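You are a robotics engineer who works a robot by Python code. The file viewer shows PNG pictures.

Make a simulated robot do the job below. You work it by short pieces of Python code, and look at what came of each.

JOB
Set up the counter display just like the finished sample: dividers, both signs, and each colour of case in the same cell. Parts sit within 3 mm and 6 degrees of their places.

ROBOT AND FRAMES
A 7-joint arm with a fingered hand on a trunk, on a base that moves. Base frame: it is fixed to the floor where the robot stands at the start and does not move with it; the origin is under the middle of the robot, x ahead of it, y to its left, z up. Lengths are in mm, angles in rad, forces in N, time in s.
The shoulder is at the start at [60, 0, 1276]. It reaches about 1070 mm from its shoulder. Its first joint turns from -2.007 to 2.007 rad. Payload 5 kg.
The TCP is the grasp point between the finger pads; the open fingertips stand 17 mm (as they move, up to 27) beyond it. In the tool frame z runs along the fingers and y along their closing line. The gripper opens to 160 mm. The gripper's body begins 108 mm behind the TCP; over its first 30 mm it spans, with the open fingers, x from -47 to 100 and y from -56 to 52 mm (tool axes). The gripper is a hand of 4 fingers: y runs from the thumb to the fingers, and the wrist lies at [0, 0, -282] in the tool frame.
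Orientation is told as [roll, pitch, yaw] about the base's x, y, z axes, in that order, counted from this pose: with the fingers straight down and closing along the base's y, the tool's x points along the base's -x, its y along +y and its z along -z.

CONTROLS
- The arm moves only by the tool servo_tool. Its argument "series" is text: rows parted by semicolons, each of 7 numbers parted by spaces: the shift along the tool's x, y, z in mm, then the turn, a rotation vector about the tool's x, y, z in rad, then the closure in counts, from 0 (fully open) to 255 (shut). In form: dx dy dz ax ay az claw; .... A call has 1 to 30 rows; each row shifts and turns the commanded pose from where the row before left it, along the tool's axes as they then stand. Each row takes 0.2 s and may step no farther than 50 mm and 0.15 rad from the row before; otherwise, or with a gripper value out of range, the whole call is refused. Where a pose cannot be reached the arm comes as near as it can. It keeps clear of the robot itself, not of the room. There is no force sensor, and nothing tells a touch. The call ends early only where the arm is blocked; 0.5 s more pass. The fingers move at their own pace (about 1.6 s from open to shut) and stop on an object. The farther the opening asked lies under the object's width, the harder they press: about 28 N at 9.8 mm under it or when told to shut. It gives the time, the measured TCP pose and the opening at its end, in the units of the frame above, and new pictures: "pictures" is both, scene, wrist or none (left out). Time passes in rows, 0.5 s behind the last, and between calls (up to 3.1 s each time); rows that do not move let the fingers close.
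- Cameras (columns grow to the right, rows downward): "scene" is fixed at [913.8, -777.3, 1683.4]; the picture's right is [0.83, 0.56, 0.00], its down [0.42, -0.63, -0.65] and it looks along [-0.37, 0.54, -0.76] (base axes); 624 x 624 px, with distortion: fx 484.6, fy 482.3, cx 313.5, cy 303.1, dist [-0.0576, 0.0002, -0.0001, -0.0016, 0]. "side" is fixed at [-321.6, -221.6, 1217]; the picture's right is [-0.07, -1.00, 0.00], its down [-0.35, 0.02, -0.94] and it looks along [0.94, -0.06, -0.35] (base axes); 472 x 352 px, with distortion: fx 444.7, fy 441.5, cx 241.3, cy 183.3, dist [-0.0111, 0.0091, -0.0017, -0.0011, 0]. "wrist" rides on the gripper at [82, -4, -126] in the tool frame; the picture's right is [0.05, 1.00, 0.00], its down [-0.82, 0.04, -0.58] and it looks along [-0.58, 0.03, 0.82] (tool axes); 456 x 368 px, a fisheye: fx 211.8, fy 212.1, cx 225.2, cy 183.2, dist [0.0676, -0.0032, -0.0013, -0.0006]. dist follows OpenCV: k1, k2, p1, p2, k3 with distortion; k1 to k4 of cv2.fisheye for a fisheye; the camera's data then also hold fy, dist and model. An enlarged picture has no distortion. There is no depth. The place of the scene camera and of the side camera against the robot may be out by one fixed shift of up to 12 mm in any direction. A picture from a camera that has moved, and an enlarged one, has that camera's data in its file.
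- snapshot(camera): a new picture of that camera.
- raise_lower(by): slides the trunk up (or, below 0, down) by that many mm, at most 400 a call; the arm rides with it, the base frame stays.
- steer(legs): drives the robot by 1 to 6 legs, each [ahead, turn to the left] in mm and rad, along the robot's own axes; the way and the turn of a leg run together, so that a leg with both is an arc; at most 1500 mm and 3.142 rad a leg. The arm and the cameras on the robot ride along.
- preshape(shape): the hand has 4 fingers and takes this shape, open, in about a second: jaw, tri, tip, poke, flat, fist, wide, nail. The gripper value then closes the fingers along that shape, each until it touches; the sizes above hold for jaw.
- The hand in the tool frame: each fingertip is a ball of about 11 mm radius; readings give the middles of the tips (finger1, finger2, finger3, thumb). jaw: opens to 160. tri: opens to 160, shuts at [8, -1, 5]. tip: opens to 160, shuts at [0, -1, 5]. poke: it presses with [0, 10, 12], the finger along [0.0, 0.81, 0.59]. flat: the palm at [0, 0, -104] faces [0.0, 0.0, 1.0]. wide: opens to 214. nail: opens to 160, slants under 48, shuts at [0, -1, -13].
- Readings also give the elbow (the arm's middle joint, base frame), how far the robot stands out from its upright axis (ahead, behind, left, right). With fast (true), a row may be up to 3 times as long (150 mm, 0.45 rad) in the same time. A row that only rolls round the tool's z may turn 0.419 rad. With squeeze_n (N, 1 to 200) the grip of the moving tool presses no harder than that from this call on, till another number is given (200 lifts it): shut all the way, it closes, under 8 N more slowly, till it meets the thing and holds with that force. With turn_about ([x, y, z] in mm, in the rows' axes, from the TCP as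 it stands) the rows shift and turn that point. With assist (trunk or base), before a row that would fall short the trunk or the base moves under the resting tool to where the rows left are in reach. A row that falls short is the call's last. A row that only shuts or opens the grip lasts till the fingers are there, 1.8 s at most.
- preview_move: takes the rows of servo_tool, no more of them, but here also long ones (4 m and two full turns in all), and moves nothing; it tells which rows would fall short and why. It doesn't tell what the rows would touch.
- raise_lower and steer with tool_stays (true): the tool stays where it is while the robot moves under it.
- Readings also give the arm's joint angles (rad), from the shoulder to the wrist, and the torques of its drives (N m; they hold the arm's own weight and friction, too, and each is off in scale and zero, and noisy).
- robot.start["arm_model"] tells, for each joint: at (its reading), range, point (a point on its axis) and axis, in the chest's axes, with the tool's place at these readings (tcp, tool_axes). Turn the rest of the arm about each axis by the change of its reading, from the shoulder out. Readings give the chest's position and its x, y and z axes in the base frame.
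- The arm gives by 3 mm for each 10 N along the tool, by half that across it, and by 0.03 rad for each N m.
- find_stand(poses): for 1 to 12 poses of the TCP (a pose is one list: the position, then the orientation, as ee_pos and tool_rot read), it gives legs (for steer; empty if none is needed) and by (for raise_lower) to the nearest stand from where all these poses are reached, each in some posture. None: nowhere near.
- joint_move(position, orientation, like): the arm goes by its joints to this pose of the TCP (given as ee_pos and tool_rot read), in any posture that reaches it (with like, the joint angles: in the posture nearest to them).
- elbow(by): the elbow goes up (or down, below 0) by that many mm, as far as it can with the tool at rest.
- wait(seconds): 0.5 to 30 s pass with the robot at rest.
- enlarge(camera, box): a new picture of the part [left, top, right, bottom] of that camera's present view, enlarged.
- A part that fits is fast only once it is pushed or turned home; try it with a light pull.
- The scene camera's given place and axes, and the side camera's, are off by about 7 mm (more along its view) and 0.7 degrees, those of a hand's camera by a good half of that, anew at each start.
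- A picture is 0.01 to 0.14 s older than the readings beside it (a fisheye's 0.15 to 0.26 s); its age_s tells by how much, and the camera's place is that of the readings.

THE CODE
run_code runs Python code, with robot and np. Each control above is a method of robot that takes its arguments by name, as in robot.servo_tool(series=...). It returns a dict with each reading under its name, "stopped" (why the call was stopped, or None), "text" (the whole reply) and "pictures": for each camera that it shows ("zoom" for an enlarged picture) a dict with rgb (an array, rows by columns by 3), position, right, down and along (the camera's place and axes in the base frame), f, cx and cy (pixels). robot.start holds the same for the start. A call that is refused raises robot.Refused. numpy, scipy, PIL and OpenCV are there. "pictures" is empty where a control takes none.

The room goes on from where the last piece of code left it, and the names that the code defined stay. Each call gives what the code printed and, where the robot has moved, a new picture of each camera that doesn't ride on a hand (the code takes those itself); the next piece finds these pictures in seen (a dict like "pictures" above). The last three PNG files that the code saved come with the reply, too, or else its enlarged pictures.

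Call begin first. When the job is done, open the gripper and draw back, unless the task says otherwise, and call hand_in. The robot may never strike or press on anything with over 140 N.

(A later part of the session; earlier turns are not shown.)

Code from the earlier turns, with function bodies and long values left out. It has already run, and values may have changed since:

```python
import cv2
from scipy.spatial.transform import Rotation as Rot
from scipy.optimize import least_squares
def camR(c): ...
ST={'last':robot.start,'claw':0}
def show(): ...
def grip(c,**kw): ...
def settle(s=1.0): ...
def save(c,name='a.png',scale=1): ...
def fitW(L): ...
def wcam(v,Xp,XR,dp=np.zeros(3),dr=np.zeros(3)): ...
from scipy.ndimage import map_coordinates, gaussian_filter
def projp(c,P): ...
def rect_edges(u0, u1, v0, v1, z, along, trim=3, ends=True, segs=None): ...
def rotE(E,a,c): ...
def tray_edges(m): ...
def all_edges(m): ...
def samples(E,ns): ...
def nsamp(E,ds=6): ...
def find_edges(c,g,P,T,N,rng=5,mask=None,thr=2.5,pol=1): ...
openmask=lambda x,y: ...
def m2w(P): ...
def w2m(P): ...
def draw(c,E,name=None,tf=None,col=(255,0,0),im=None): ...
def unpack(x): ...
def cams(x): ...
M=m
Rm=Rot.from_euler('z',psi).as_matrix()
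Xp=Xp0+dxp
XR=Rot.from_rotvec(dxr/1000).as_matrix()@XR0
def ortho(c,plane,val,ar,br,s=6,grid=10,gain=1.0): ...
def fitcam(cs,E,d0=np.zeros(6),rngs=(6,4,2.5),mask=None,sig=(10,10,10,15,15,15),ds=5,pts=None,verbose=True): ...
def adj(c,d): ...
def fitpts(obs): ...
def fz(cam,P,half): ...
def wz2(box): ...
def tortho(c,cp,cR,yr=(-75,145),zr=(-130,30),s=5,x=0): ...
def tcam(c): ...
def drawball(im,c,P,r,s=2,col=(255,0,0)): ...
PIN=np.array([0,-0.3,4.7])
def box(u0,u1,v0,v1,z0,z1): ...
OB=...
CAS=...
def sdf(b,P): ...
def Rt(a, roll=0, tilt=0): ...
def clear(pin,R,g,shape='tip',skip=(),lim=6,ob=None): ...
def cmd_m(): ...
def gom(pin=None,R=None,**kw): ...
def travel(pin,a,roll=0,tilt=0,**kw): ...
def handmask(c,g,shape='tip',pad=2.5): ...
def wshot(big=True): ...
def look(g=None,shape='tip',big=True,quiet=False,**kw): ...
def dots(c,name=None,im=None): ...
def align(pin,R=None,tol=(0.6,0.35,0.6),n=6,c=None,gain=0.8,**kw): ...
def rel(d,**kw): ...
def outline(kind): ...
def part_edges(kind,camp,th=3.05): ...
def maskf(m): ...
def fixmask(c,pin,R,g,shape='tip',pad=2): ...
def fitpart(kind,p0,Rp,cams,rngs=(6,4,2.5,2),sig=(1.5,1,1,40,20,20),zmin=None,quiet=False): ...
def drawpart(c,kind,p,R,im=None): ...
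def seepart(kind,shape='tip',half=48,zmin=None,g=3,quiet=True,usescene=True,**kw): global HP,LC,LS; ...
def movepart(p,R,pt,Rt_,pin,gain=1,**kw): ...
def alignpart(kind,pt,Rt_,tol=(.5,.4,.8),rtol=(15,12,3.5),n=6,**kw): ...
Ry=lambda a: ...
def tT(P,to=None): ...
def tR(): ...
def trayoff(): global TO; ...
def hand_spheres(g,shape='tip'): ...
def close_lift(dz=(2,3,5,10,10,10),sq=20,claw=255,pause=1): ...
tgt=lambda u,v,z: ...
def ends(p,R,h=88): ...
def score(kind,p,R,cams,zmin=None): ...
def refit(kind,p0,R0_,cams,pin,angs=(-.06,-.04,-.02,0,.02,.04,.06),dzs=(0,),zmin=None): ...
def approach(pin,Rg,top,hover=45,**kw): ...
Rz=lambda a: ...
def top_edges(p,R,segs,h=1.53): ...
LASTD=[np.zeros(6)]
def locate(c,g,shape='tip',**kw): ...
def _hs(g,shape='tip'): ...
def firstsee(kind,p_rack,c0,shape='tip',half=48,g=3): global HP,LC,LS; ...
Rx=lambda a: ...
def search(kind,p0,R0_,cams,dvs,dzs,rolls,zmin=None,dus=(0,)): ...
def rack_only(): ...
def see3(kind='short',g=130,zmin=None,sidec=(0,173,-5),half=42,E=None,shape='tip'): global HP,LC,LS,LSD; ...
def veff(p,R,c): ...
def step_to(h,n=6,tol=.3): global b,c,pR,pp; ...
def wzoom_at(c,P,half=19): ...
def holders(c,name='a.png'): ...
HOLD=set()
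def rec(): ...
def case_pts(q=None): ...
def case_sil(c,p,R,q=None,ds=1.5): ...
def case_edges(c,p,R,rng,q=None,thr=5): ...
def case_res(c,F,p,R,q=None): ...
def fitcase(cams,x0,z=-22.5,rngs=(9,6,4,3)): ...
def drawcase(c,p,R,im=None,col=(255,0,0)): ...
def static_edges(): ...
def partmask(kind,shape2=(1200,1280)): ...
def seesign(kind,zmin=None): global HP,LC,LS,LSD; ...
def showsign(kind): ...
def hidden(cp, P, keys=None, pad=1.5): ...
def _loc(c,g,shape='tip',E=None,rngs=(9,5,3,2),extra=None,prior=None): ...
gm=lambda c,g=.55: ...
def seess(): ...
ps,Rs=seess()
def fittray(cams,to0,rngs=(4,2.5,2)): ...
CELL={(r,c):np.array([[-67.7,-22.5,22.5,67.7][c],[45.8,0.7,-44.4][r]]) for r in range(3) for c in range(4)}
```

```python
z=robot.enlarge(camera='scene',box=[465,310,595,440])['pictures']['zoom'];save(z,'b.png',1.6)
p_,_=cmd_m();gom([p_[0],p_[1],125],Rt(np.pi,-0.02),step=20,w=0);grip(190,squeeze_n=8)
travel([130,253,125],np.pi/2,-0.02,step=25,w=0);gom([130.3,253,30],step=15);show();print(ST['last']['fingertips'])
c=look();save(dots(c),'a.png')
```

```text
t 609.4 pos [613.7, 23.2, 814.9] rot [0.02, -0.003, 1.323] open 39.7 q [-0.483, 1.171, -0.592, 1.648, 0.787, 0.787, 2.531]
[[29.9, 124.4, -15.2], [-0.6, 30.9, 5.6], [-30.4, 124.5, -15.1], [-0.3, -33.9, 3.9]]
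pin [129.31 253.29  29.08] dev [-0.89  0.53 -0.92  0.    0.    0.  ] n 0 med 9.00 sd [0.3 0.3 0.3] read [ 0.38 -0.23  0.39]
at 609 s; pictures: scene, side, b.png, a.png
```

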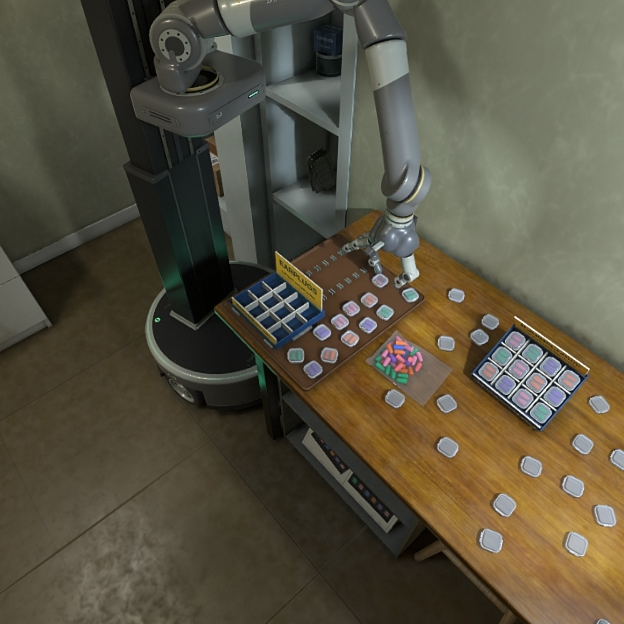

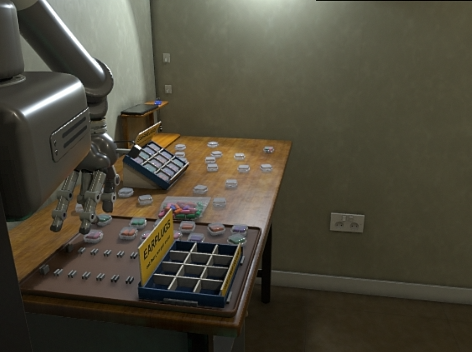

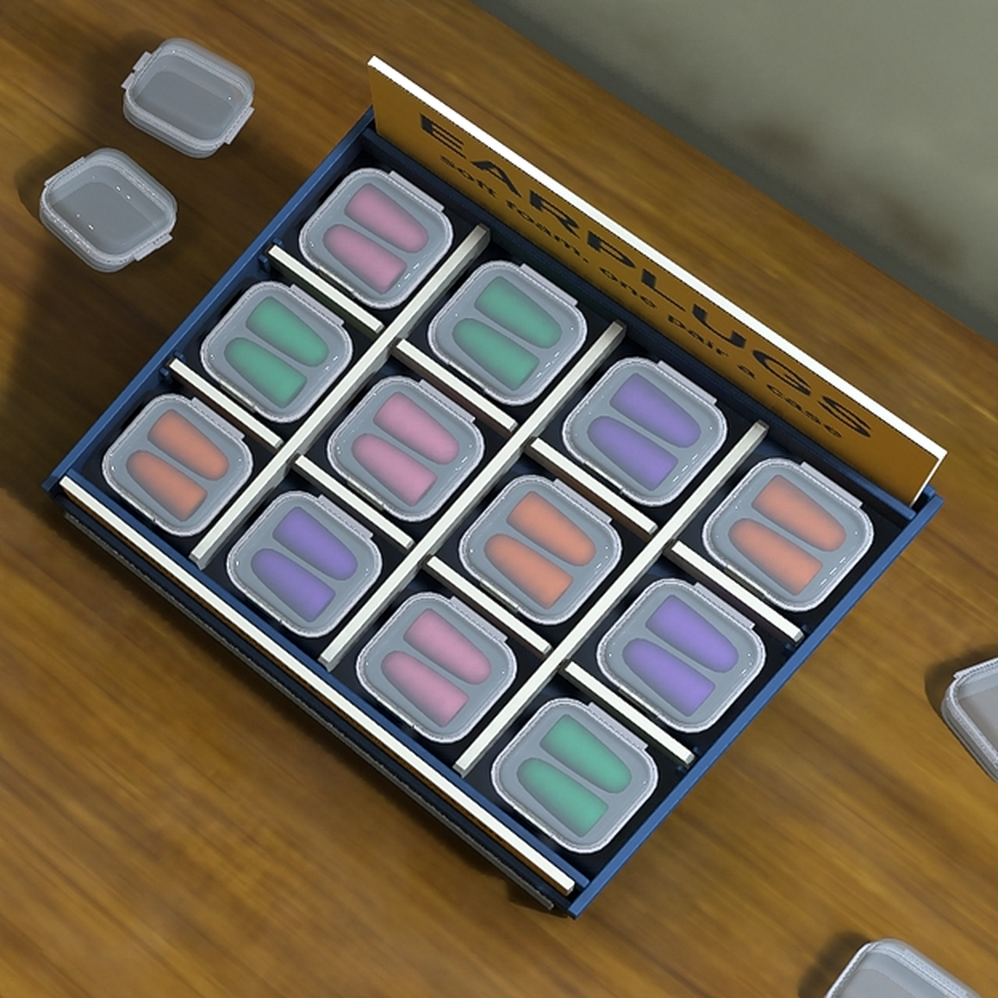

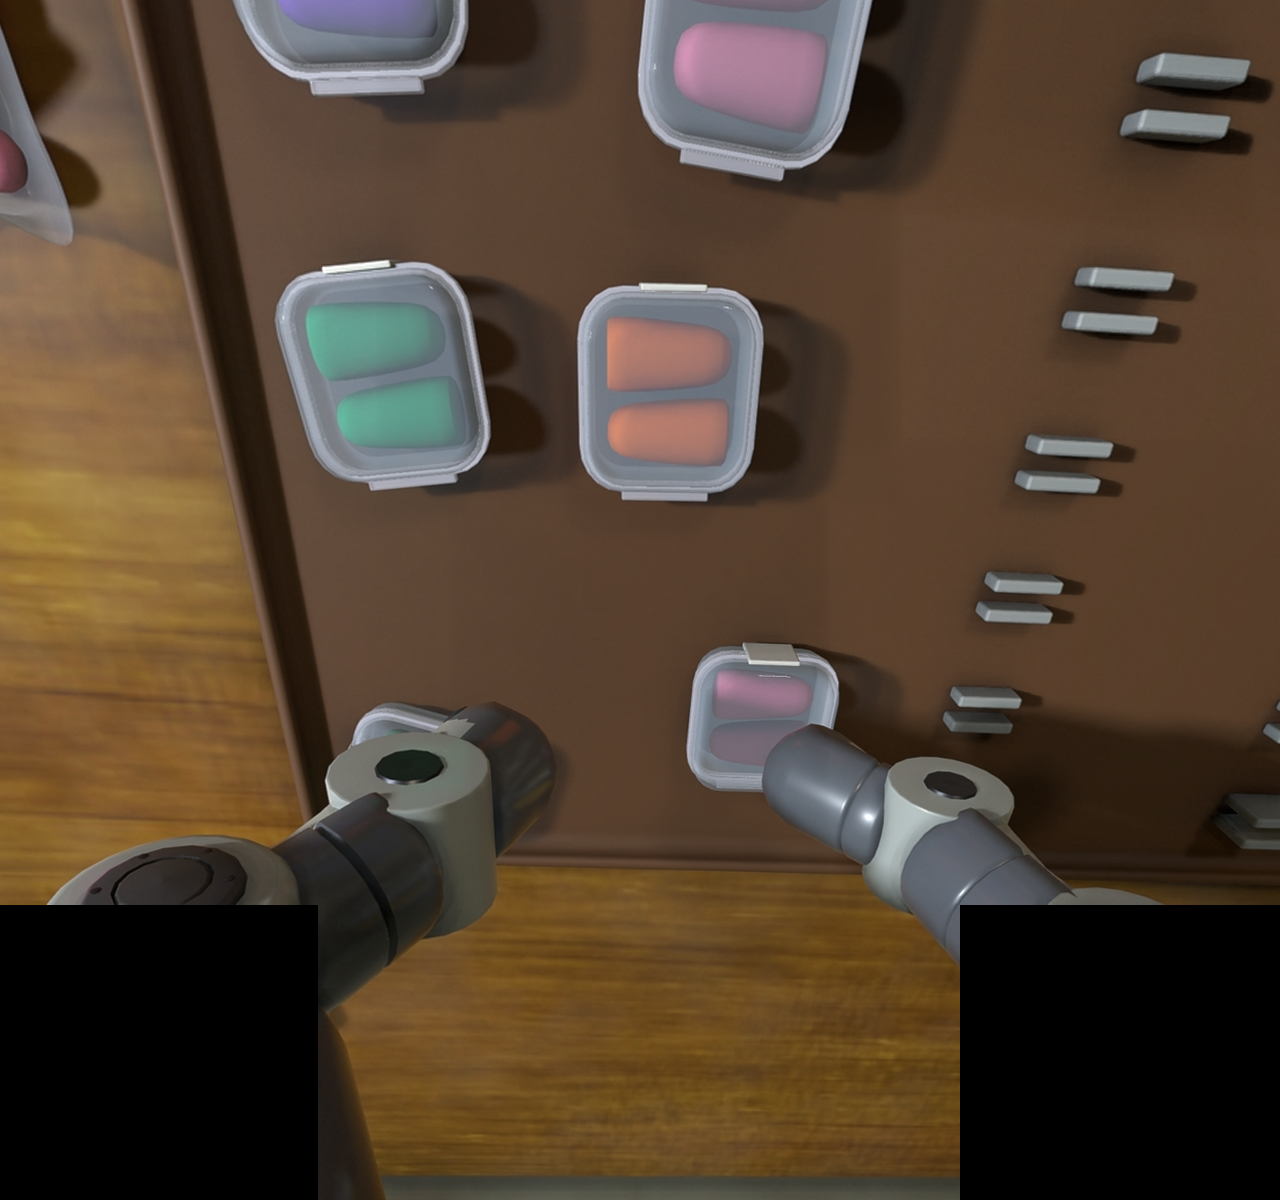

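```python
print(ST['last']['text'][:600])
HOLD.update({'s1','l1','s2','l2','s3'})
c=look()
s=fz('scene',m2w([140,235,-15]),48);s['mask']=fixmask(s,c['pin'],c['R'],39.7)
s2=fz('scene',m2w([150,60,-15]),60);s2['mask']=fixmask(s2,c['pin'],c['R'],39.7)
im=s['rgb'].copy();im2=s2['rgb'].copy();iw=c['rgb'].copy()
for k,x in CAS.items():
    p=np.array([x[0],x[1],-22.5]);R=Rz(np.radians(x[2]));drawcase(s,p,R,im);drawcase(s2,p,R,im2)
    if x[1]>120: drawcase(c,p,R,iw)
save(iw,'a.png',.8);save(im,'b.png',1.5);save(im2,'c.png',1.5)
```

```text
t: 609.4
ee_pos: [613.7, 23.2, 814.9]
tool_rot: [0.02, -0.003, 1.323]
opening: 39.7
shape: tip
fingertips: [[29.9, 124.4, -15.2], [-0.6, 30.9, 5.6], [-30.4, 124.5, -15.1], [-0.3, -33.9, 3.9]]
joint angles: [-0.483, 1.171, -0.592, 1.648, 0.787, 0.787, 2.531]
joint torques: [-0.08, -29.76, -8.24, -5.06, -0.26, 0.35, 0.1]
elbow: [396.2, 151.2, 1396.7]
trunk travel left (down, up): [-884.0, 106.0]
robot x, y, heading: [-0.8, -1.8, 0.003]
stands out: [701.0, 302.0, 345.0, 345.0]
chest position: [0.5, 0.3, 1275.9]
chest axes: [[1.0, 0.0, -0.0001], [0.0, 1.0, -0.0001], [0.0001, 0.0001, 1.0]]
pin [129.73 253.58  28.81] dev [-0.41  0.7  -1.19  0.47 -0.88 -0.35] n 79 med 0.14 sd [0.08 0.11 0.14] read [ 0.86 -0.06  0.12]
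at 609 s; pictures: a.png, b.png, c.png
```

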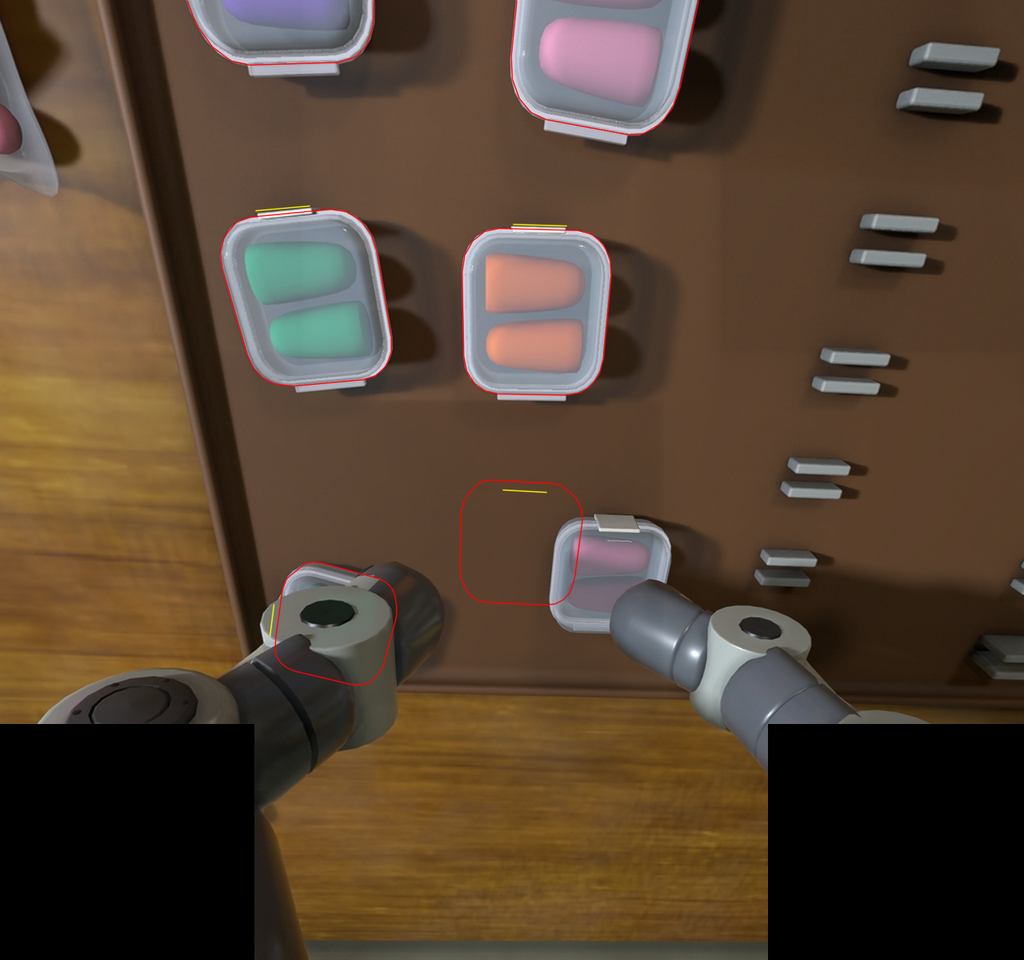

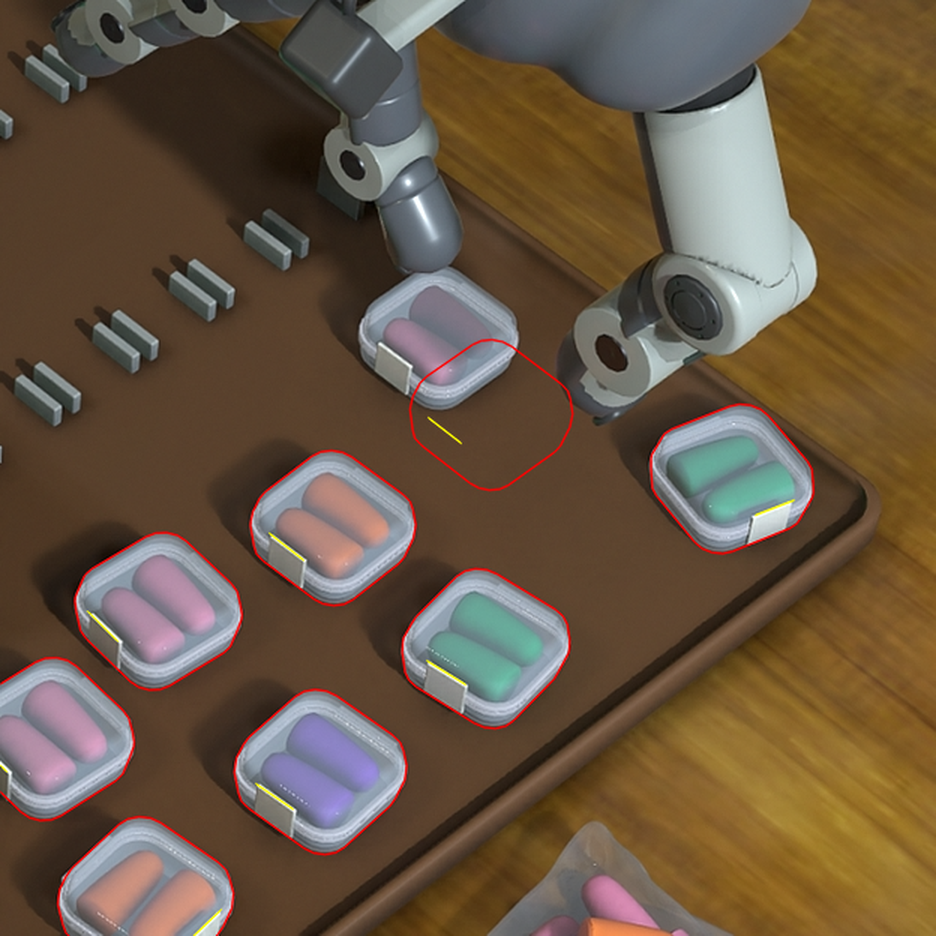

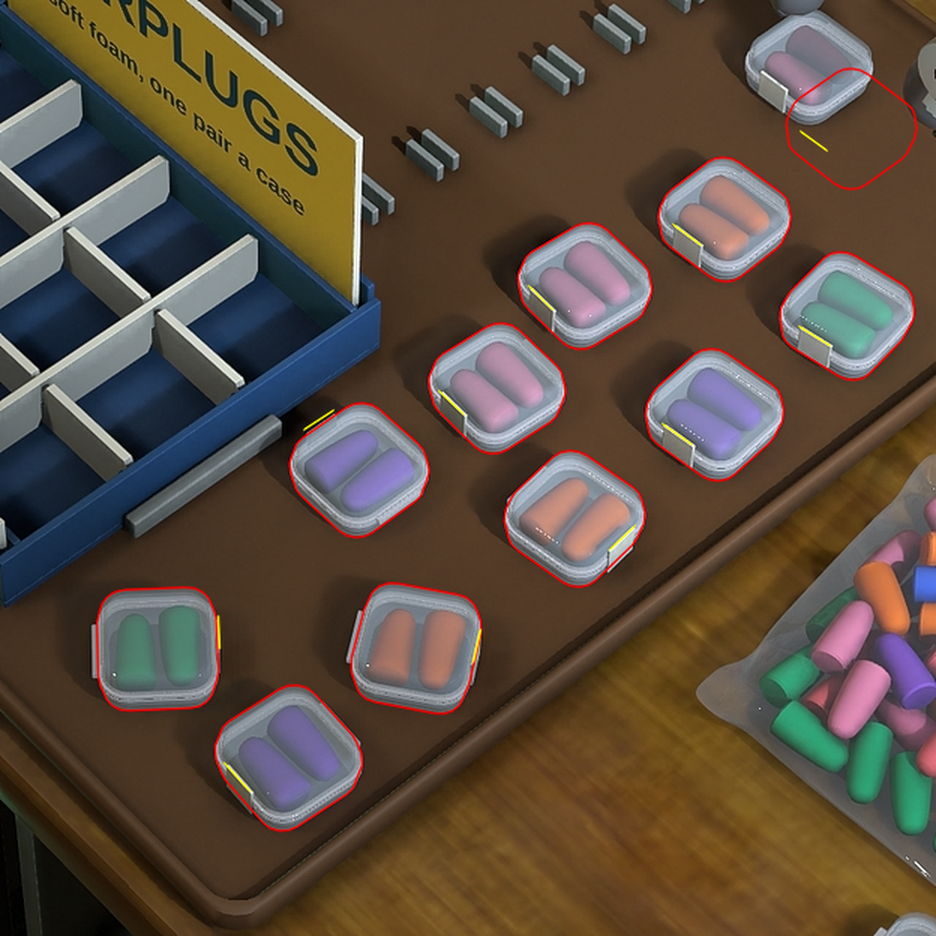

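```python
CAS={k:np.array(v,float) for k,v in CAS.items()};CZ={k:-22.5 for k in CAS}
def setcase(k,x,z=None):
    CAS[k]=np.array(x,float)
    if z is not None: CZ[k]=z
    OB[k]=(np.array([x[0],x[1],CZ[k]+8.2]),np.array([17.7,18.3,8.2]),np.radians(x[2]),8.0)
cpR=lambda x,z:(np.array([x[0],x[1],z]),Rz(np.radians(x[2])))
def cedges(c,k,x,rng):
    p,R=cpR(x,CZ[k]);q=(m2w(p)-c['position'])@camR(c).T
    if q[2]<60 or abs(q[0]/q[2])>1 or abs(q[1]/q[2])>1.3: return [np.zeros(0,int)]*2+[np.zeros(0),np.zeros((0,2)),np.zeros((0,2)),np.zeros(0)]
    F=case_edges(c,p,R,rng);P=case_pts();X=(P[F[0]]+F[2][:,None]*(P[F[1]]-P[F[0]]))@R.T+p
    ok=~hidden(w2m(c['position']),X,keys=[j for j in OB if j!=k],pad=.5) if len(X) else np.zeros(0,bool)
    return [f[ok] for f in F]
def seecase(k,g=None,x0=None,big=True,quiet=False,draw=True,rngs=(9,6,4,3)):
    g=ST['last']['opening'] if g is None else g
    c=look(g=g,big=big,quiet=True);x0=CAS[k].copy() if x0 is None else np.array(x0,float)
    s=fz('scene',m2w([x0[0],x0[1],CZ[k]+8]),26);s['mask']=fixmask(s,c['pin'],c['R'],g,pad=3)
    E=static_edges();P,T,N=samples(E,nsamp(E,3));h=~hidden(w2m(c['position']),P);P=m2w(P[h]);T=T[h]@Rm.T;N=N[h]@Rm.T
    d0=np.r_[(c['tp']-c['cp'])*0.7,0,0,0] if 'cp' in c else None
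    return c,s
print(list(c.keys()))
x,n,med=fitcase([c,s],(103,266,-0.5),rngs=(14,9,6,4,3));print(x,n,med)
x,n,med=fitcase([c,s],x);print(x,n,med)
save(drawcase(c,*cpR(x,-22.5))[450:900,500:1000],'a.png',1.5);save(drawcase(s,*cpR(x,-22.5)),'b.png',1.5)
```

```text
['position', 'right', 'down', 'along', 'f', 'cx', 'cy', 'rgb', 'pin', 'R', 'tp_', 'tR_', 'd', 'mask', 'q', 'n_ok', 'med', 'sd']
[101.95 262.85   0.68] 140 0.3964744582772255
[101.95 262.85   0.69] 140 0.4022842161357403
at 609 s; pictures: a.png, b.png
```

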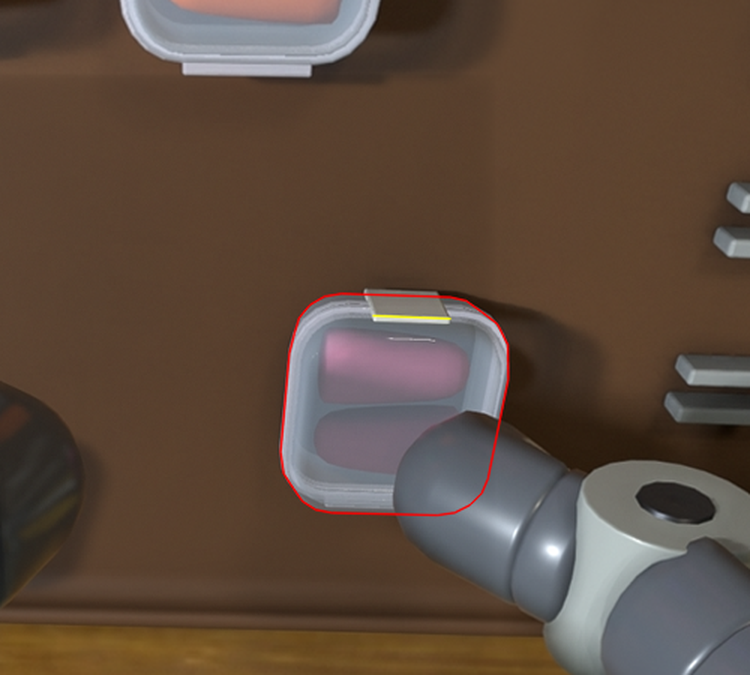

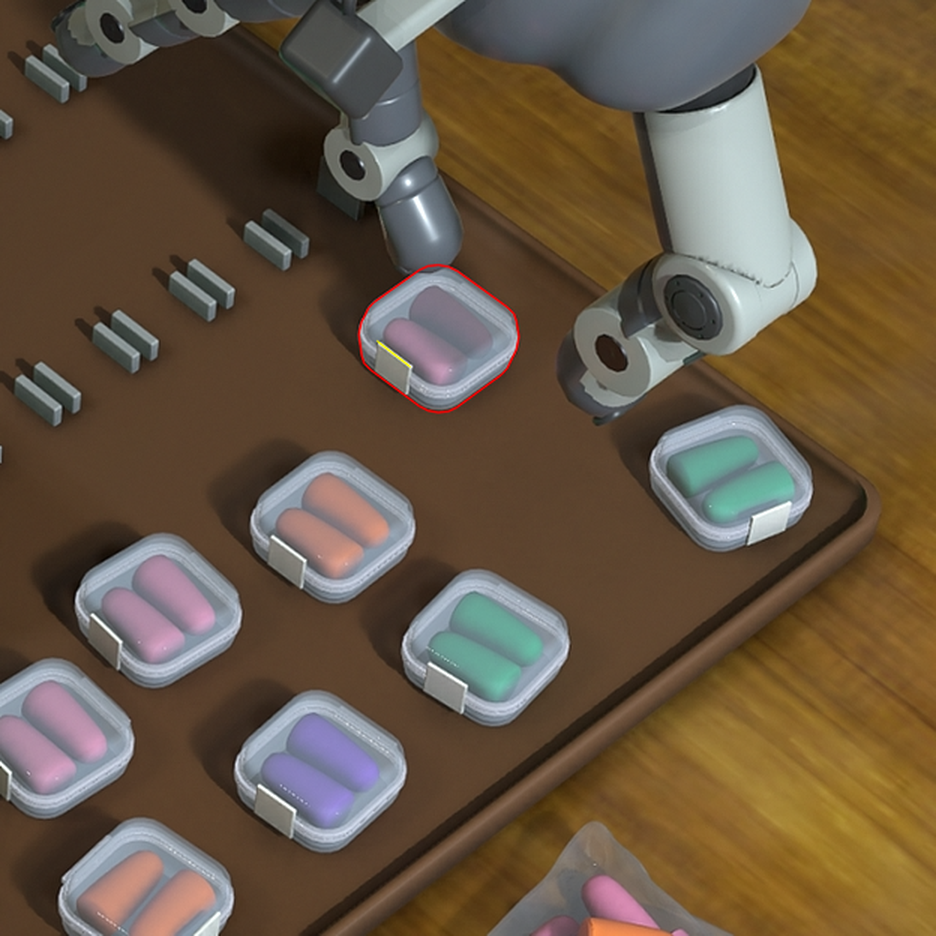

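```python
setcase('P1',x)
for i,v_ in enumerate((114.9,143.9,172.6,202,231.1,260.1,289.5)):
    for sg in(-1,1): OB['h%d%+d'%(i,sg)]=box(sg*44-8.5,sg*44+8.5,v_-5.2,v_+5.2,-22.5,-16.4 if i<6 else -7)
OB['table']=box(-130,700,-110,470,-60,-24);OB['bag']=box(232,370,60,230,-24,-8)
HELD=[None]
def seecase(k,g=None,x0=None,big=True,quiet=False,draw=True,rngs=(9,6,4,3),usescene=True,half=24):
    global LC,LS
    g=ST['last']['opening'] if g is None else g
    raw=wshot(big);c=locate(raw,g,'tip');x0=CAS[k].copy() if x0 is None else np.array(x0,float)
    s=fz('scene',m2w([x0[0],x0[1],CZ[k]+8]),half);s['mask']=fixmask(s,c['pin'],c['R'],g,pad=3)
    E=static_edges();P,T,N=samples(E,nsamp(E,3));h=~hidden(w2m(c['position']),P);P=m2w(P[h]);T=T[h]@Rm.T;N=N[h]@Rm.T
    d0=np.r_[(raw['tp']-raw['cp'])*0.7,0,0,0];y=np.r_[c['d'],x0];m=c['mask'];gc=gaussian_filter(c['rgb'][...,1:].astype(np.float32).mean(2),.7)
    mk=lambda d:dict(wcam(raw,Xp,XR,d[:3],d[3:]/1000),mask=m,gc_=gc)
    oth=[j for j in CAS if j!=k and j!=HELD[0] and CZ[j]<-21]
    for rng in rngs:
        cc=mk(y[:6]);ok,q,n,o=find_edges(cc,raw['b_'],P,T,N,min(rng,4),maskf(m))
        FO={j:cedges(cc,j,CAS[j],min(rng,5)) for j in oth};FO={j:f for j,f in FO.items() if len(f[0])>5}
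        Fw=cedges(cc,k,y[6:],rng);Fs=cedges(s,k,y[6:],rng)
        def res(y):
            cc=mk(y[:6]);r=np.sum((projp(cc,P[ok])-q[ok])*n[ok],1);pr=cpR(y[6:],CZ[k])
            return np.concatenate([r/np.sqrt(1+(r/.6)**2)**.8,(y[:6]-d0)/np.array([.6,.6,.6,2.5,2.5,2.5]),case_res(cc,Fw,*pr),case_res(s,Fs,*pr)*(.7 if usescene else 0),(y[6:]-x0)/20]+[.5*case_res(cc,f,*cpR(CAS[j],CZ[j])) for j,f in FO.items()])
        y=least_squares(res,y,max_nfev=10).x
    d=y[:6];cc=mk(d);R=Rot.from_rotvec(d[3:]/1000).as_matrix()@raw['cR'];p=raw['cp']+d[:3]
    cc.update(pin=w2m(p+R@PIN),R=Rm.T@R,d=d,q=q[ok],n_ok=int(ok.sum()));LASTD[0]=d;LC,LS=cc,s
    md=lambda f:float(np.median(np.abs(f[5]))) if len(f[5]) else 9
    cc['qual']=(len(Fw[0]),md(Fw),len(Fs[0]),md(Fs));cc['moved']=y[6:]-x0
    if not quiet: print(' ',k,y[6:],'moved',y[6:]-x0,'pin',cc['pin'],'rel',(np.r_[y[6:8],CZ[k]]-cc['pin'])@cc['R'],'n',ok.sum(),'w %d %.2f s %d %.2f'%cc['qual'],'oth',{j:round(md(f),1) for j,f in FO.items() if md(f)>1})
    if draw:
        im=drawcase(cc,*cpR(y[6:],CZ[k]));u,v=projp(cc,m2w([[y[6],y[7],CZ[k]+8]]))[0].astype(int);H,Wd=im.shape[:2];u=int(np.clip(u,312,Wd-312));v=int(np.clip(v,312,H-312))
        save(np.hstack([im[v-312:v+312,u-312:u+312],cv2.resize(drawcase(s,*cpR(y[6:],CZ[k])),(624,624))]),'a.png')
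    return y[6:],cc
x=CAS['P1'];travel([x[0],x[1],24],np.pi/2+np.radians(x[2]),-0.02,step=10)
x,c=seecase('P1')
```

```text
P1 [101.94 262.86   0.17] moved [-0.01  0.02 -0.52] pin [100.92 264.27  24.89] rel [ 1.53 -1.94 47.36] n 75 w 85 0.24 s 74 0.53 oth {}
at 611 s; pictures: scene, side, a.png
```

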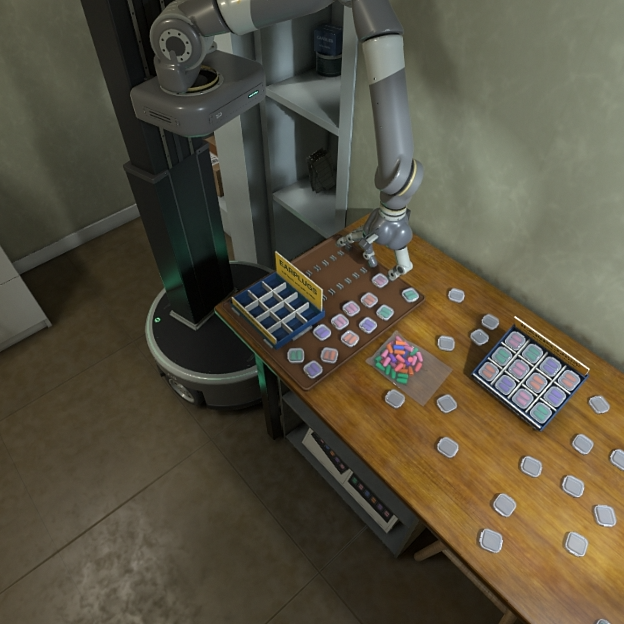

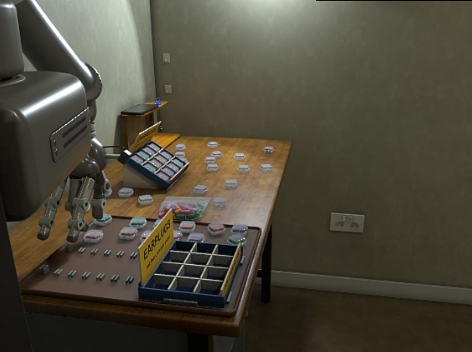

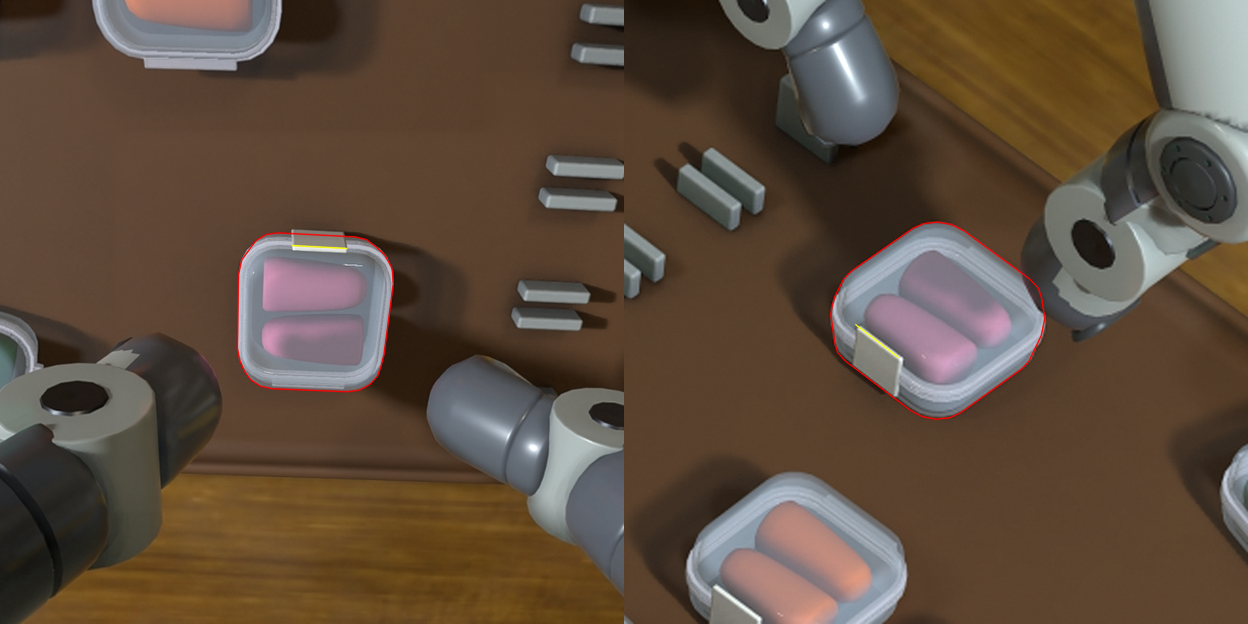

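```python
def tocase(k,z,Rg,off=(0,0),tol=(.6,.6),n=3,c=None,draw=True,**kw):
    # bring the pinch point to the case centre + off (mat axes) at height z
    for i in range(n+1):
        if c is None:
            x,c=seecase(k,quiet=True,draw=draw,**kw);q=c['qual']
            assert q[0]>25 and q[1]<1.0 and np.linalg.norm(c['moved'][:2])<4,(x,q,c['moved'])
            setcase(k,x)
        x=CAS[k];e=np.r_[x[:2]+off,z]-c['pin'];er=Rot.from_matrix(Rg@c['R'].T).as_rotvec()
        if (np.linalg.norm(e[:2])<tol[0] and abs(e[2])<tol[1] and np.linalg.norm(er)<.012) or i==n: break
        p0,Rc=cmd_m();g_=1 if np.linalg.norm(e)>3 else .75
        gom(p0+e*g_,Rot.from_rotvec(er*.8).as_matrix()@Rc if np.linalg.norm(er)>.005 else Rc,w=.6,step=4);c=None
    print(' ',k,CAS[k],'it',i,'pin',c['pin'],'err',e,'rot',er*1000,'w %d %.2f s %d %.2f'%c['qual']);return c
setcase('P1',x);Rg=Rt(np.pi/2+np.radians(x[2]),-0.02)
c=tocase('P1',7,Rg,tol=(1,1.5),c=c);c=tocase('P1',-7.9,Rg,c=c)
sd=fz('side',m2w([102,263,-12]),20);save(sd,'b.png',2)
```

```text
P1 [101.96 262.86   0.17] it 3 pin [101.6  264.06   7.21] err [ 0.36 -1.2  -0.21] rot [-2.07 -2.65  3.26] w 86 0.25 s 62 0.56
  P1 [101.96 262.87   0.13] it 3 pin [101.27 261.73  -7.28] err [ 0.69  1.14 -0.62] rot [-2.51 -2.99  3.19] w 79 0.25 s 50 0.54
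at 620 s; pictures: scene, side, a.png, b.png
```

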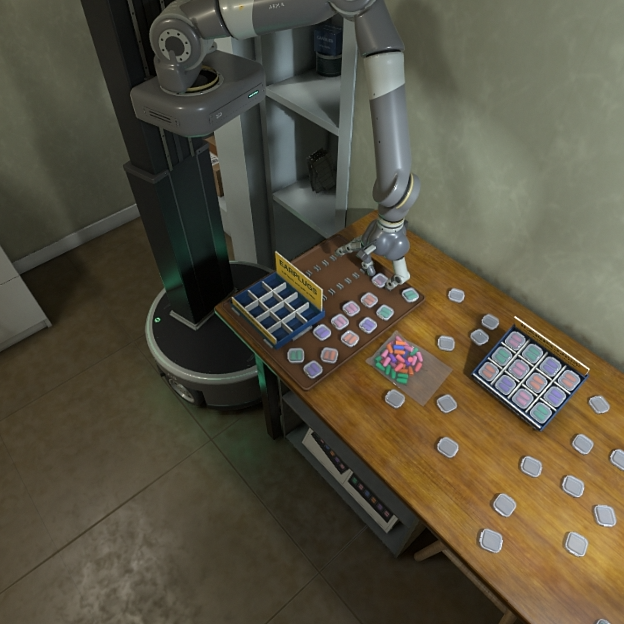

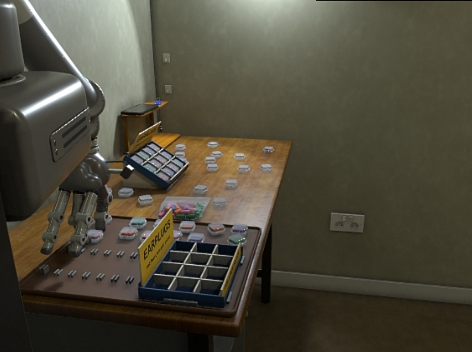

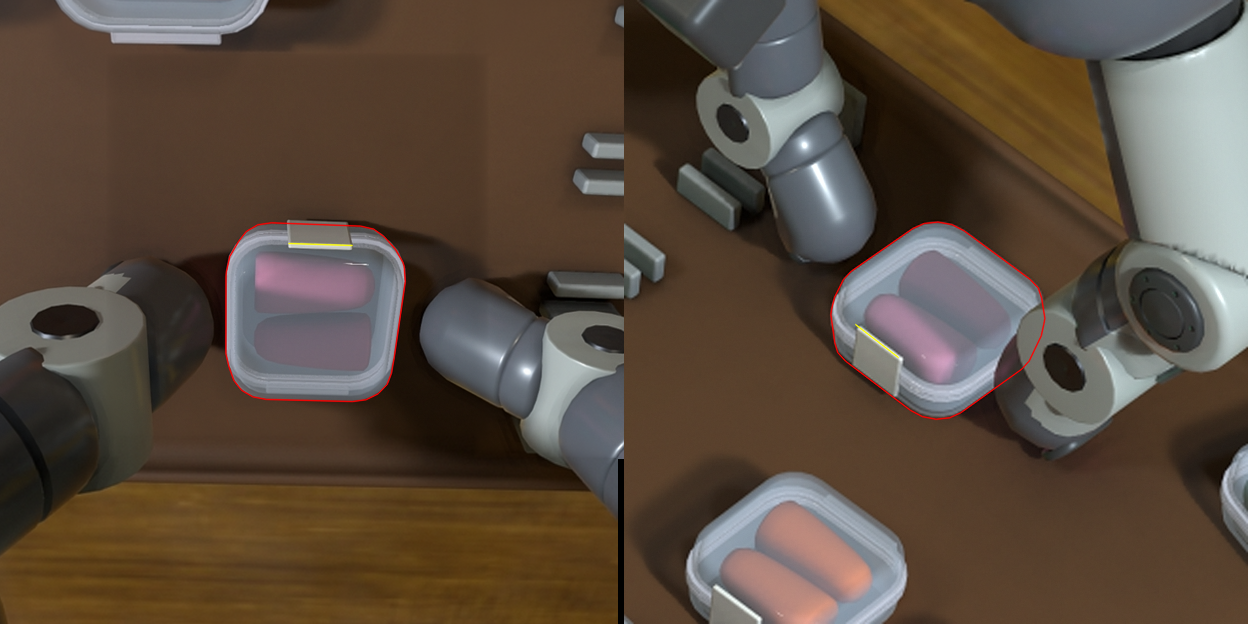

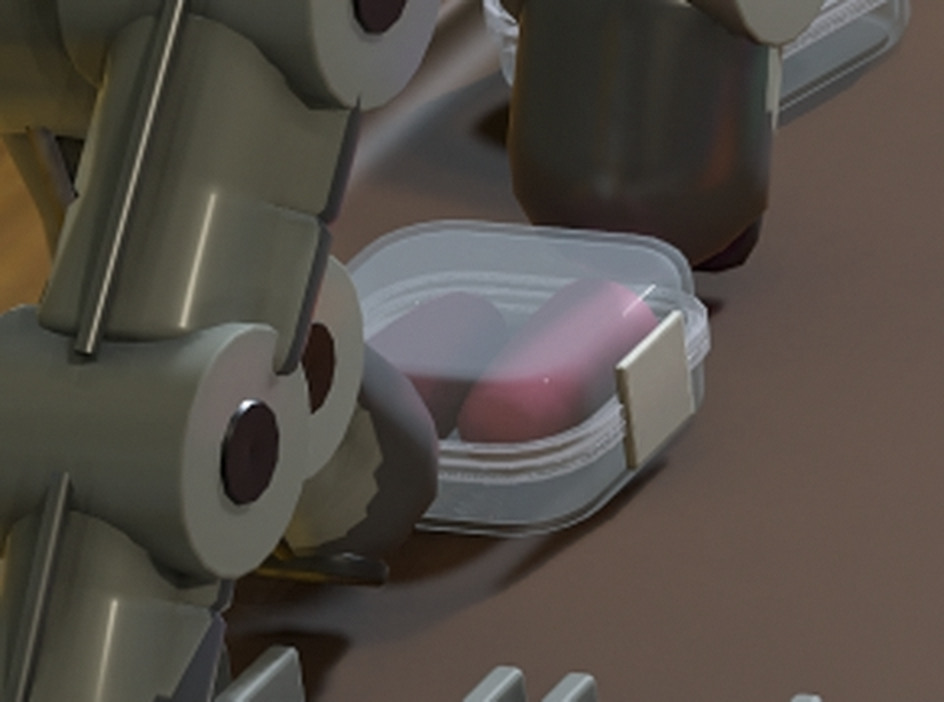

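```python
for i in range(4):
    e=np.r_[CAS['P1'][:2],-8.4]-c['pin']
    if np.linalg.norm(e[:2])<.7 and abs(e[2])<.5: break
    rel(e*.5,w=.6);x,c=seecase('P1')
c0=c
grip(210,squeeze_n=8);settle(1.0);print(ST['last']['opening'],ST['last']['fingertips'])
x,c=seecase('P1')
```

```text
P1 [101.95 262.89   0.09] moved [-0.01  0.02 -0.04] pin [101.71 263.1   -7.61] rel [ 0.25 -0.59 14.88] n 66 w 81 0.24 s 49 0.60 oth {}
  P1 [101.96 262.89   0.08] moved [-0.    0.02 -0.04] pin [101.71 263.1   -7.61] rel [ 0.25 -0.59 14.88] n 62 w 81 0.23 s 49 0.56 oth {}
  P1 [101.94 262.89   0.1 ] moved [-0.02  0.02 -0.03] pin [101.78 263.21  -8.76] rel [ 0.35 -0.48 13.73] n 64 w 82 0.23 s 48 0.62 oth {}
32.2 [[30.4, 94.9, 4.0], [0.0, 24.6, 6.4], [-29.7, 96.5, 2.9], [0.8, -27.5, 4.4]]
  P1 [102.55 263.11  -0.25] moved [ 0.59  0.25 -0.37] pin [101.71 263.23  -8.92] rel [ 0.13 -1.13 13.56] n 60 w 53 0.34 s 36 1.33 oth {}
at 625 s; pictures: scene, side, a.png
```

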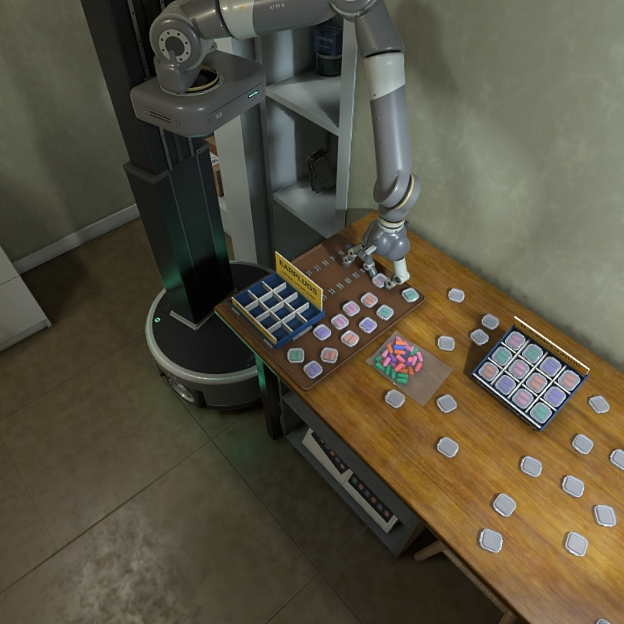

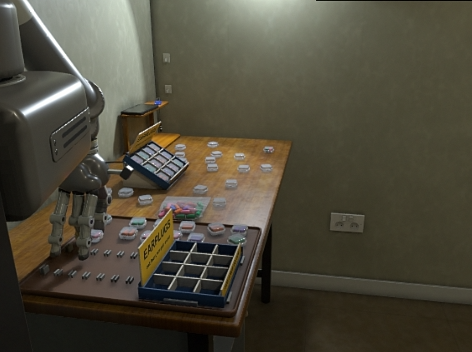

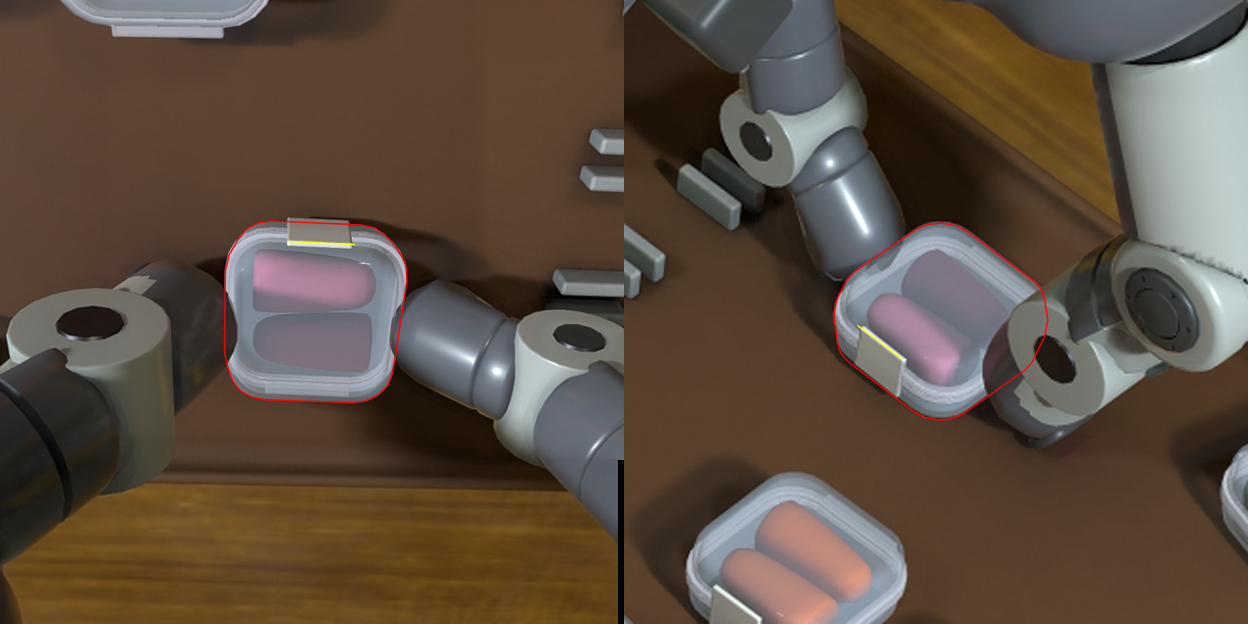

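```python
ft=lambda:print(ST['claw'],'t',ST['last']['t'],'open',ST['last']['opening'],ST['last']['fingertips'])
grip(192,squeeze_n=200);settle(1.5);ft()
for cl in(198,203):
    grip(cl);ft();settle(1.5);ft()
c=wshot(False);save(c['rgb'][550:950,230:730],'a.png',1.5)
```

```text
192 t 627.5 open 40.1 [[29.9, 123.5, -15.3], [-0.5, 29.9, 5.2], [-29.9, 125.0, -15.1], [0.2, -32.4, 3.8]]
198 t 628.4 open 35.0 [[30.1, 121.8, -12.1], [0.6, 27.6, 7.4], [-29.8, 124.2, -14.8], [-0.3, -31.1, 3.4]]
198 t 629.9 open 35.1 [[29.5, 116.6, -8.0], [0.0, 27.7, 4.8], [-30.1, 125.3, -15.2], [0.1, -31.0, 5.2]]
203 t 630.6 open 32.7 [[30.6, 120.5, -9.8], [0.3, 26.1, 5.3], [-30.1, 121.3, -11.9], [-0.4, -28.3, 4.2]]
203 t 632.1 open 32.4 [[30.3, 121.1, -12.2], [0.8, 27.0, 5.4], [-29.8, 121.7, -12.7], [0.0, -29.1, 4.7]]
at 632 s; pictures: scene, side, a.png
```

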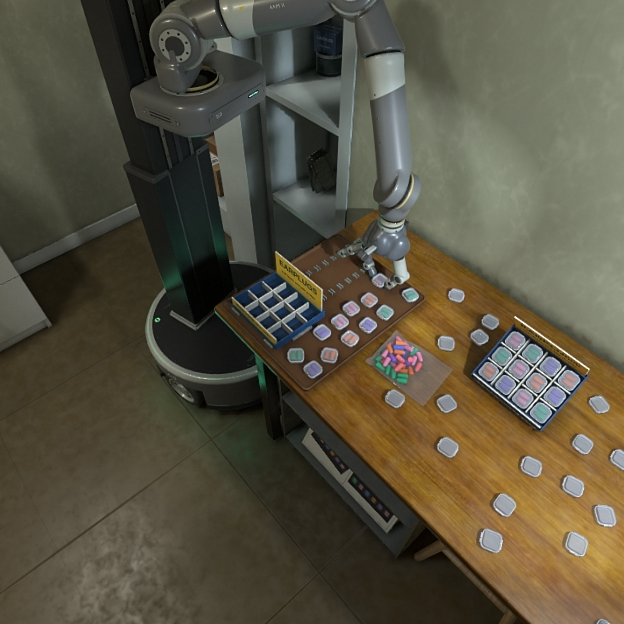

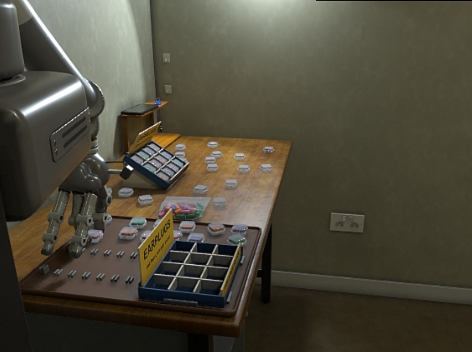

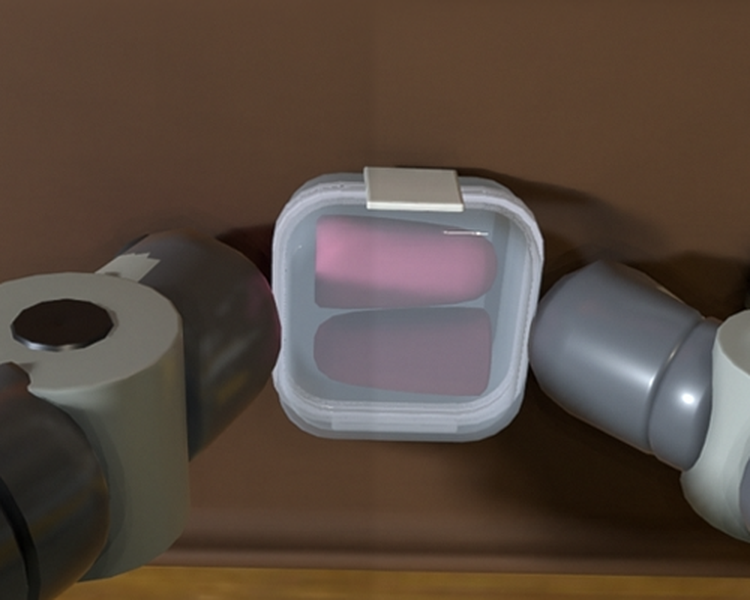

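```python
ims=[]
for cl in(206,208):
    grip(cl);ft();settle(2);ft();c=wshot(False);ims.append(c['rgb'][620:880,330:650])
save(np.hstack(ims),'a.png',2)
```

```text
206 t 633.0 open 31.8 [[29.9, 109.6, -2.7], [0.1, 24.6, 6.5], [-30.3, 107.8, -2.2], [-0.8, -28.6, 4.3]]
206 t 635.0 open 32.1 [[29.4, 107.2, -2.0], [0.1, 26.2, 5.9], [-30.0, 106.9, -1.3], [-0.8, -28.6, 4.3]]
208 t 635.7 open 31.8 [[29.9, 98.6, 3.0], [-0.2, 24.3, 6.0], [-29.6, 98.3, 2.4], [-0.8, -28.6, 4.3]]
208 t 637.7 open 31.5 [[29.5, 103.2, 0.1], [-0.2, 24.3, 6.0], [-29.5, 103.8, 0.5], [-0.8, -28.6, 4.3]]
at 638 s; pictures: scene, side, a.png
```

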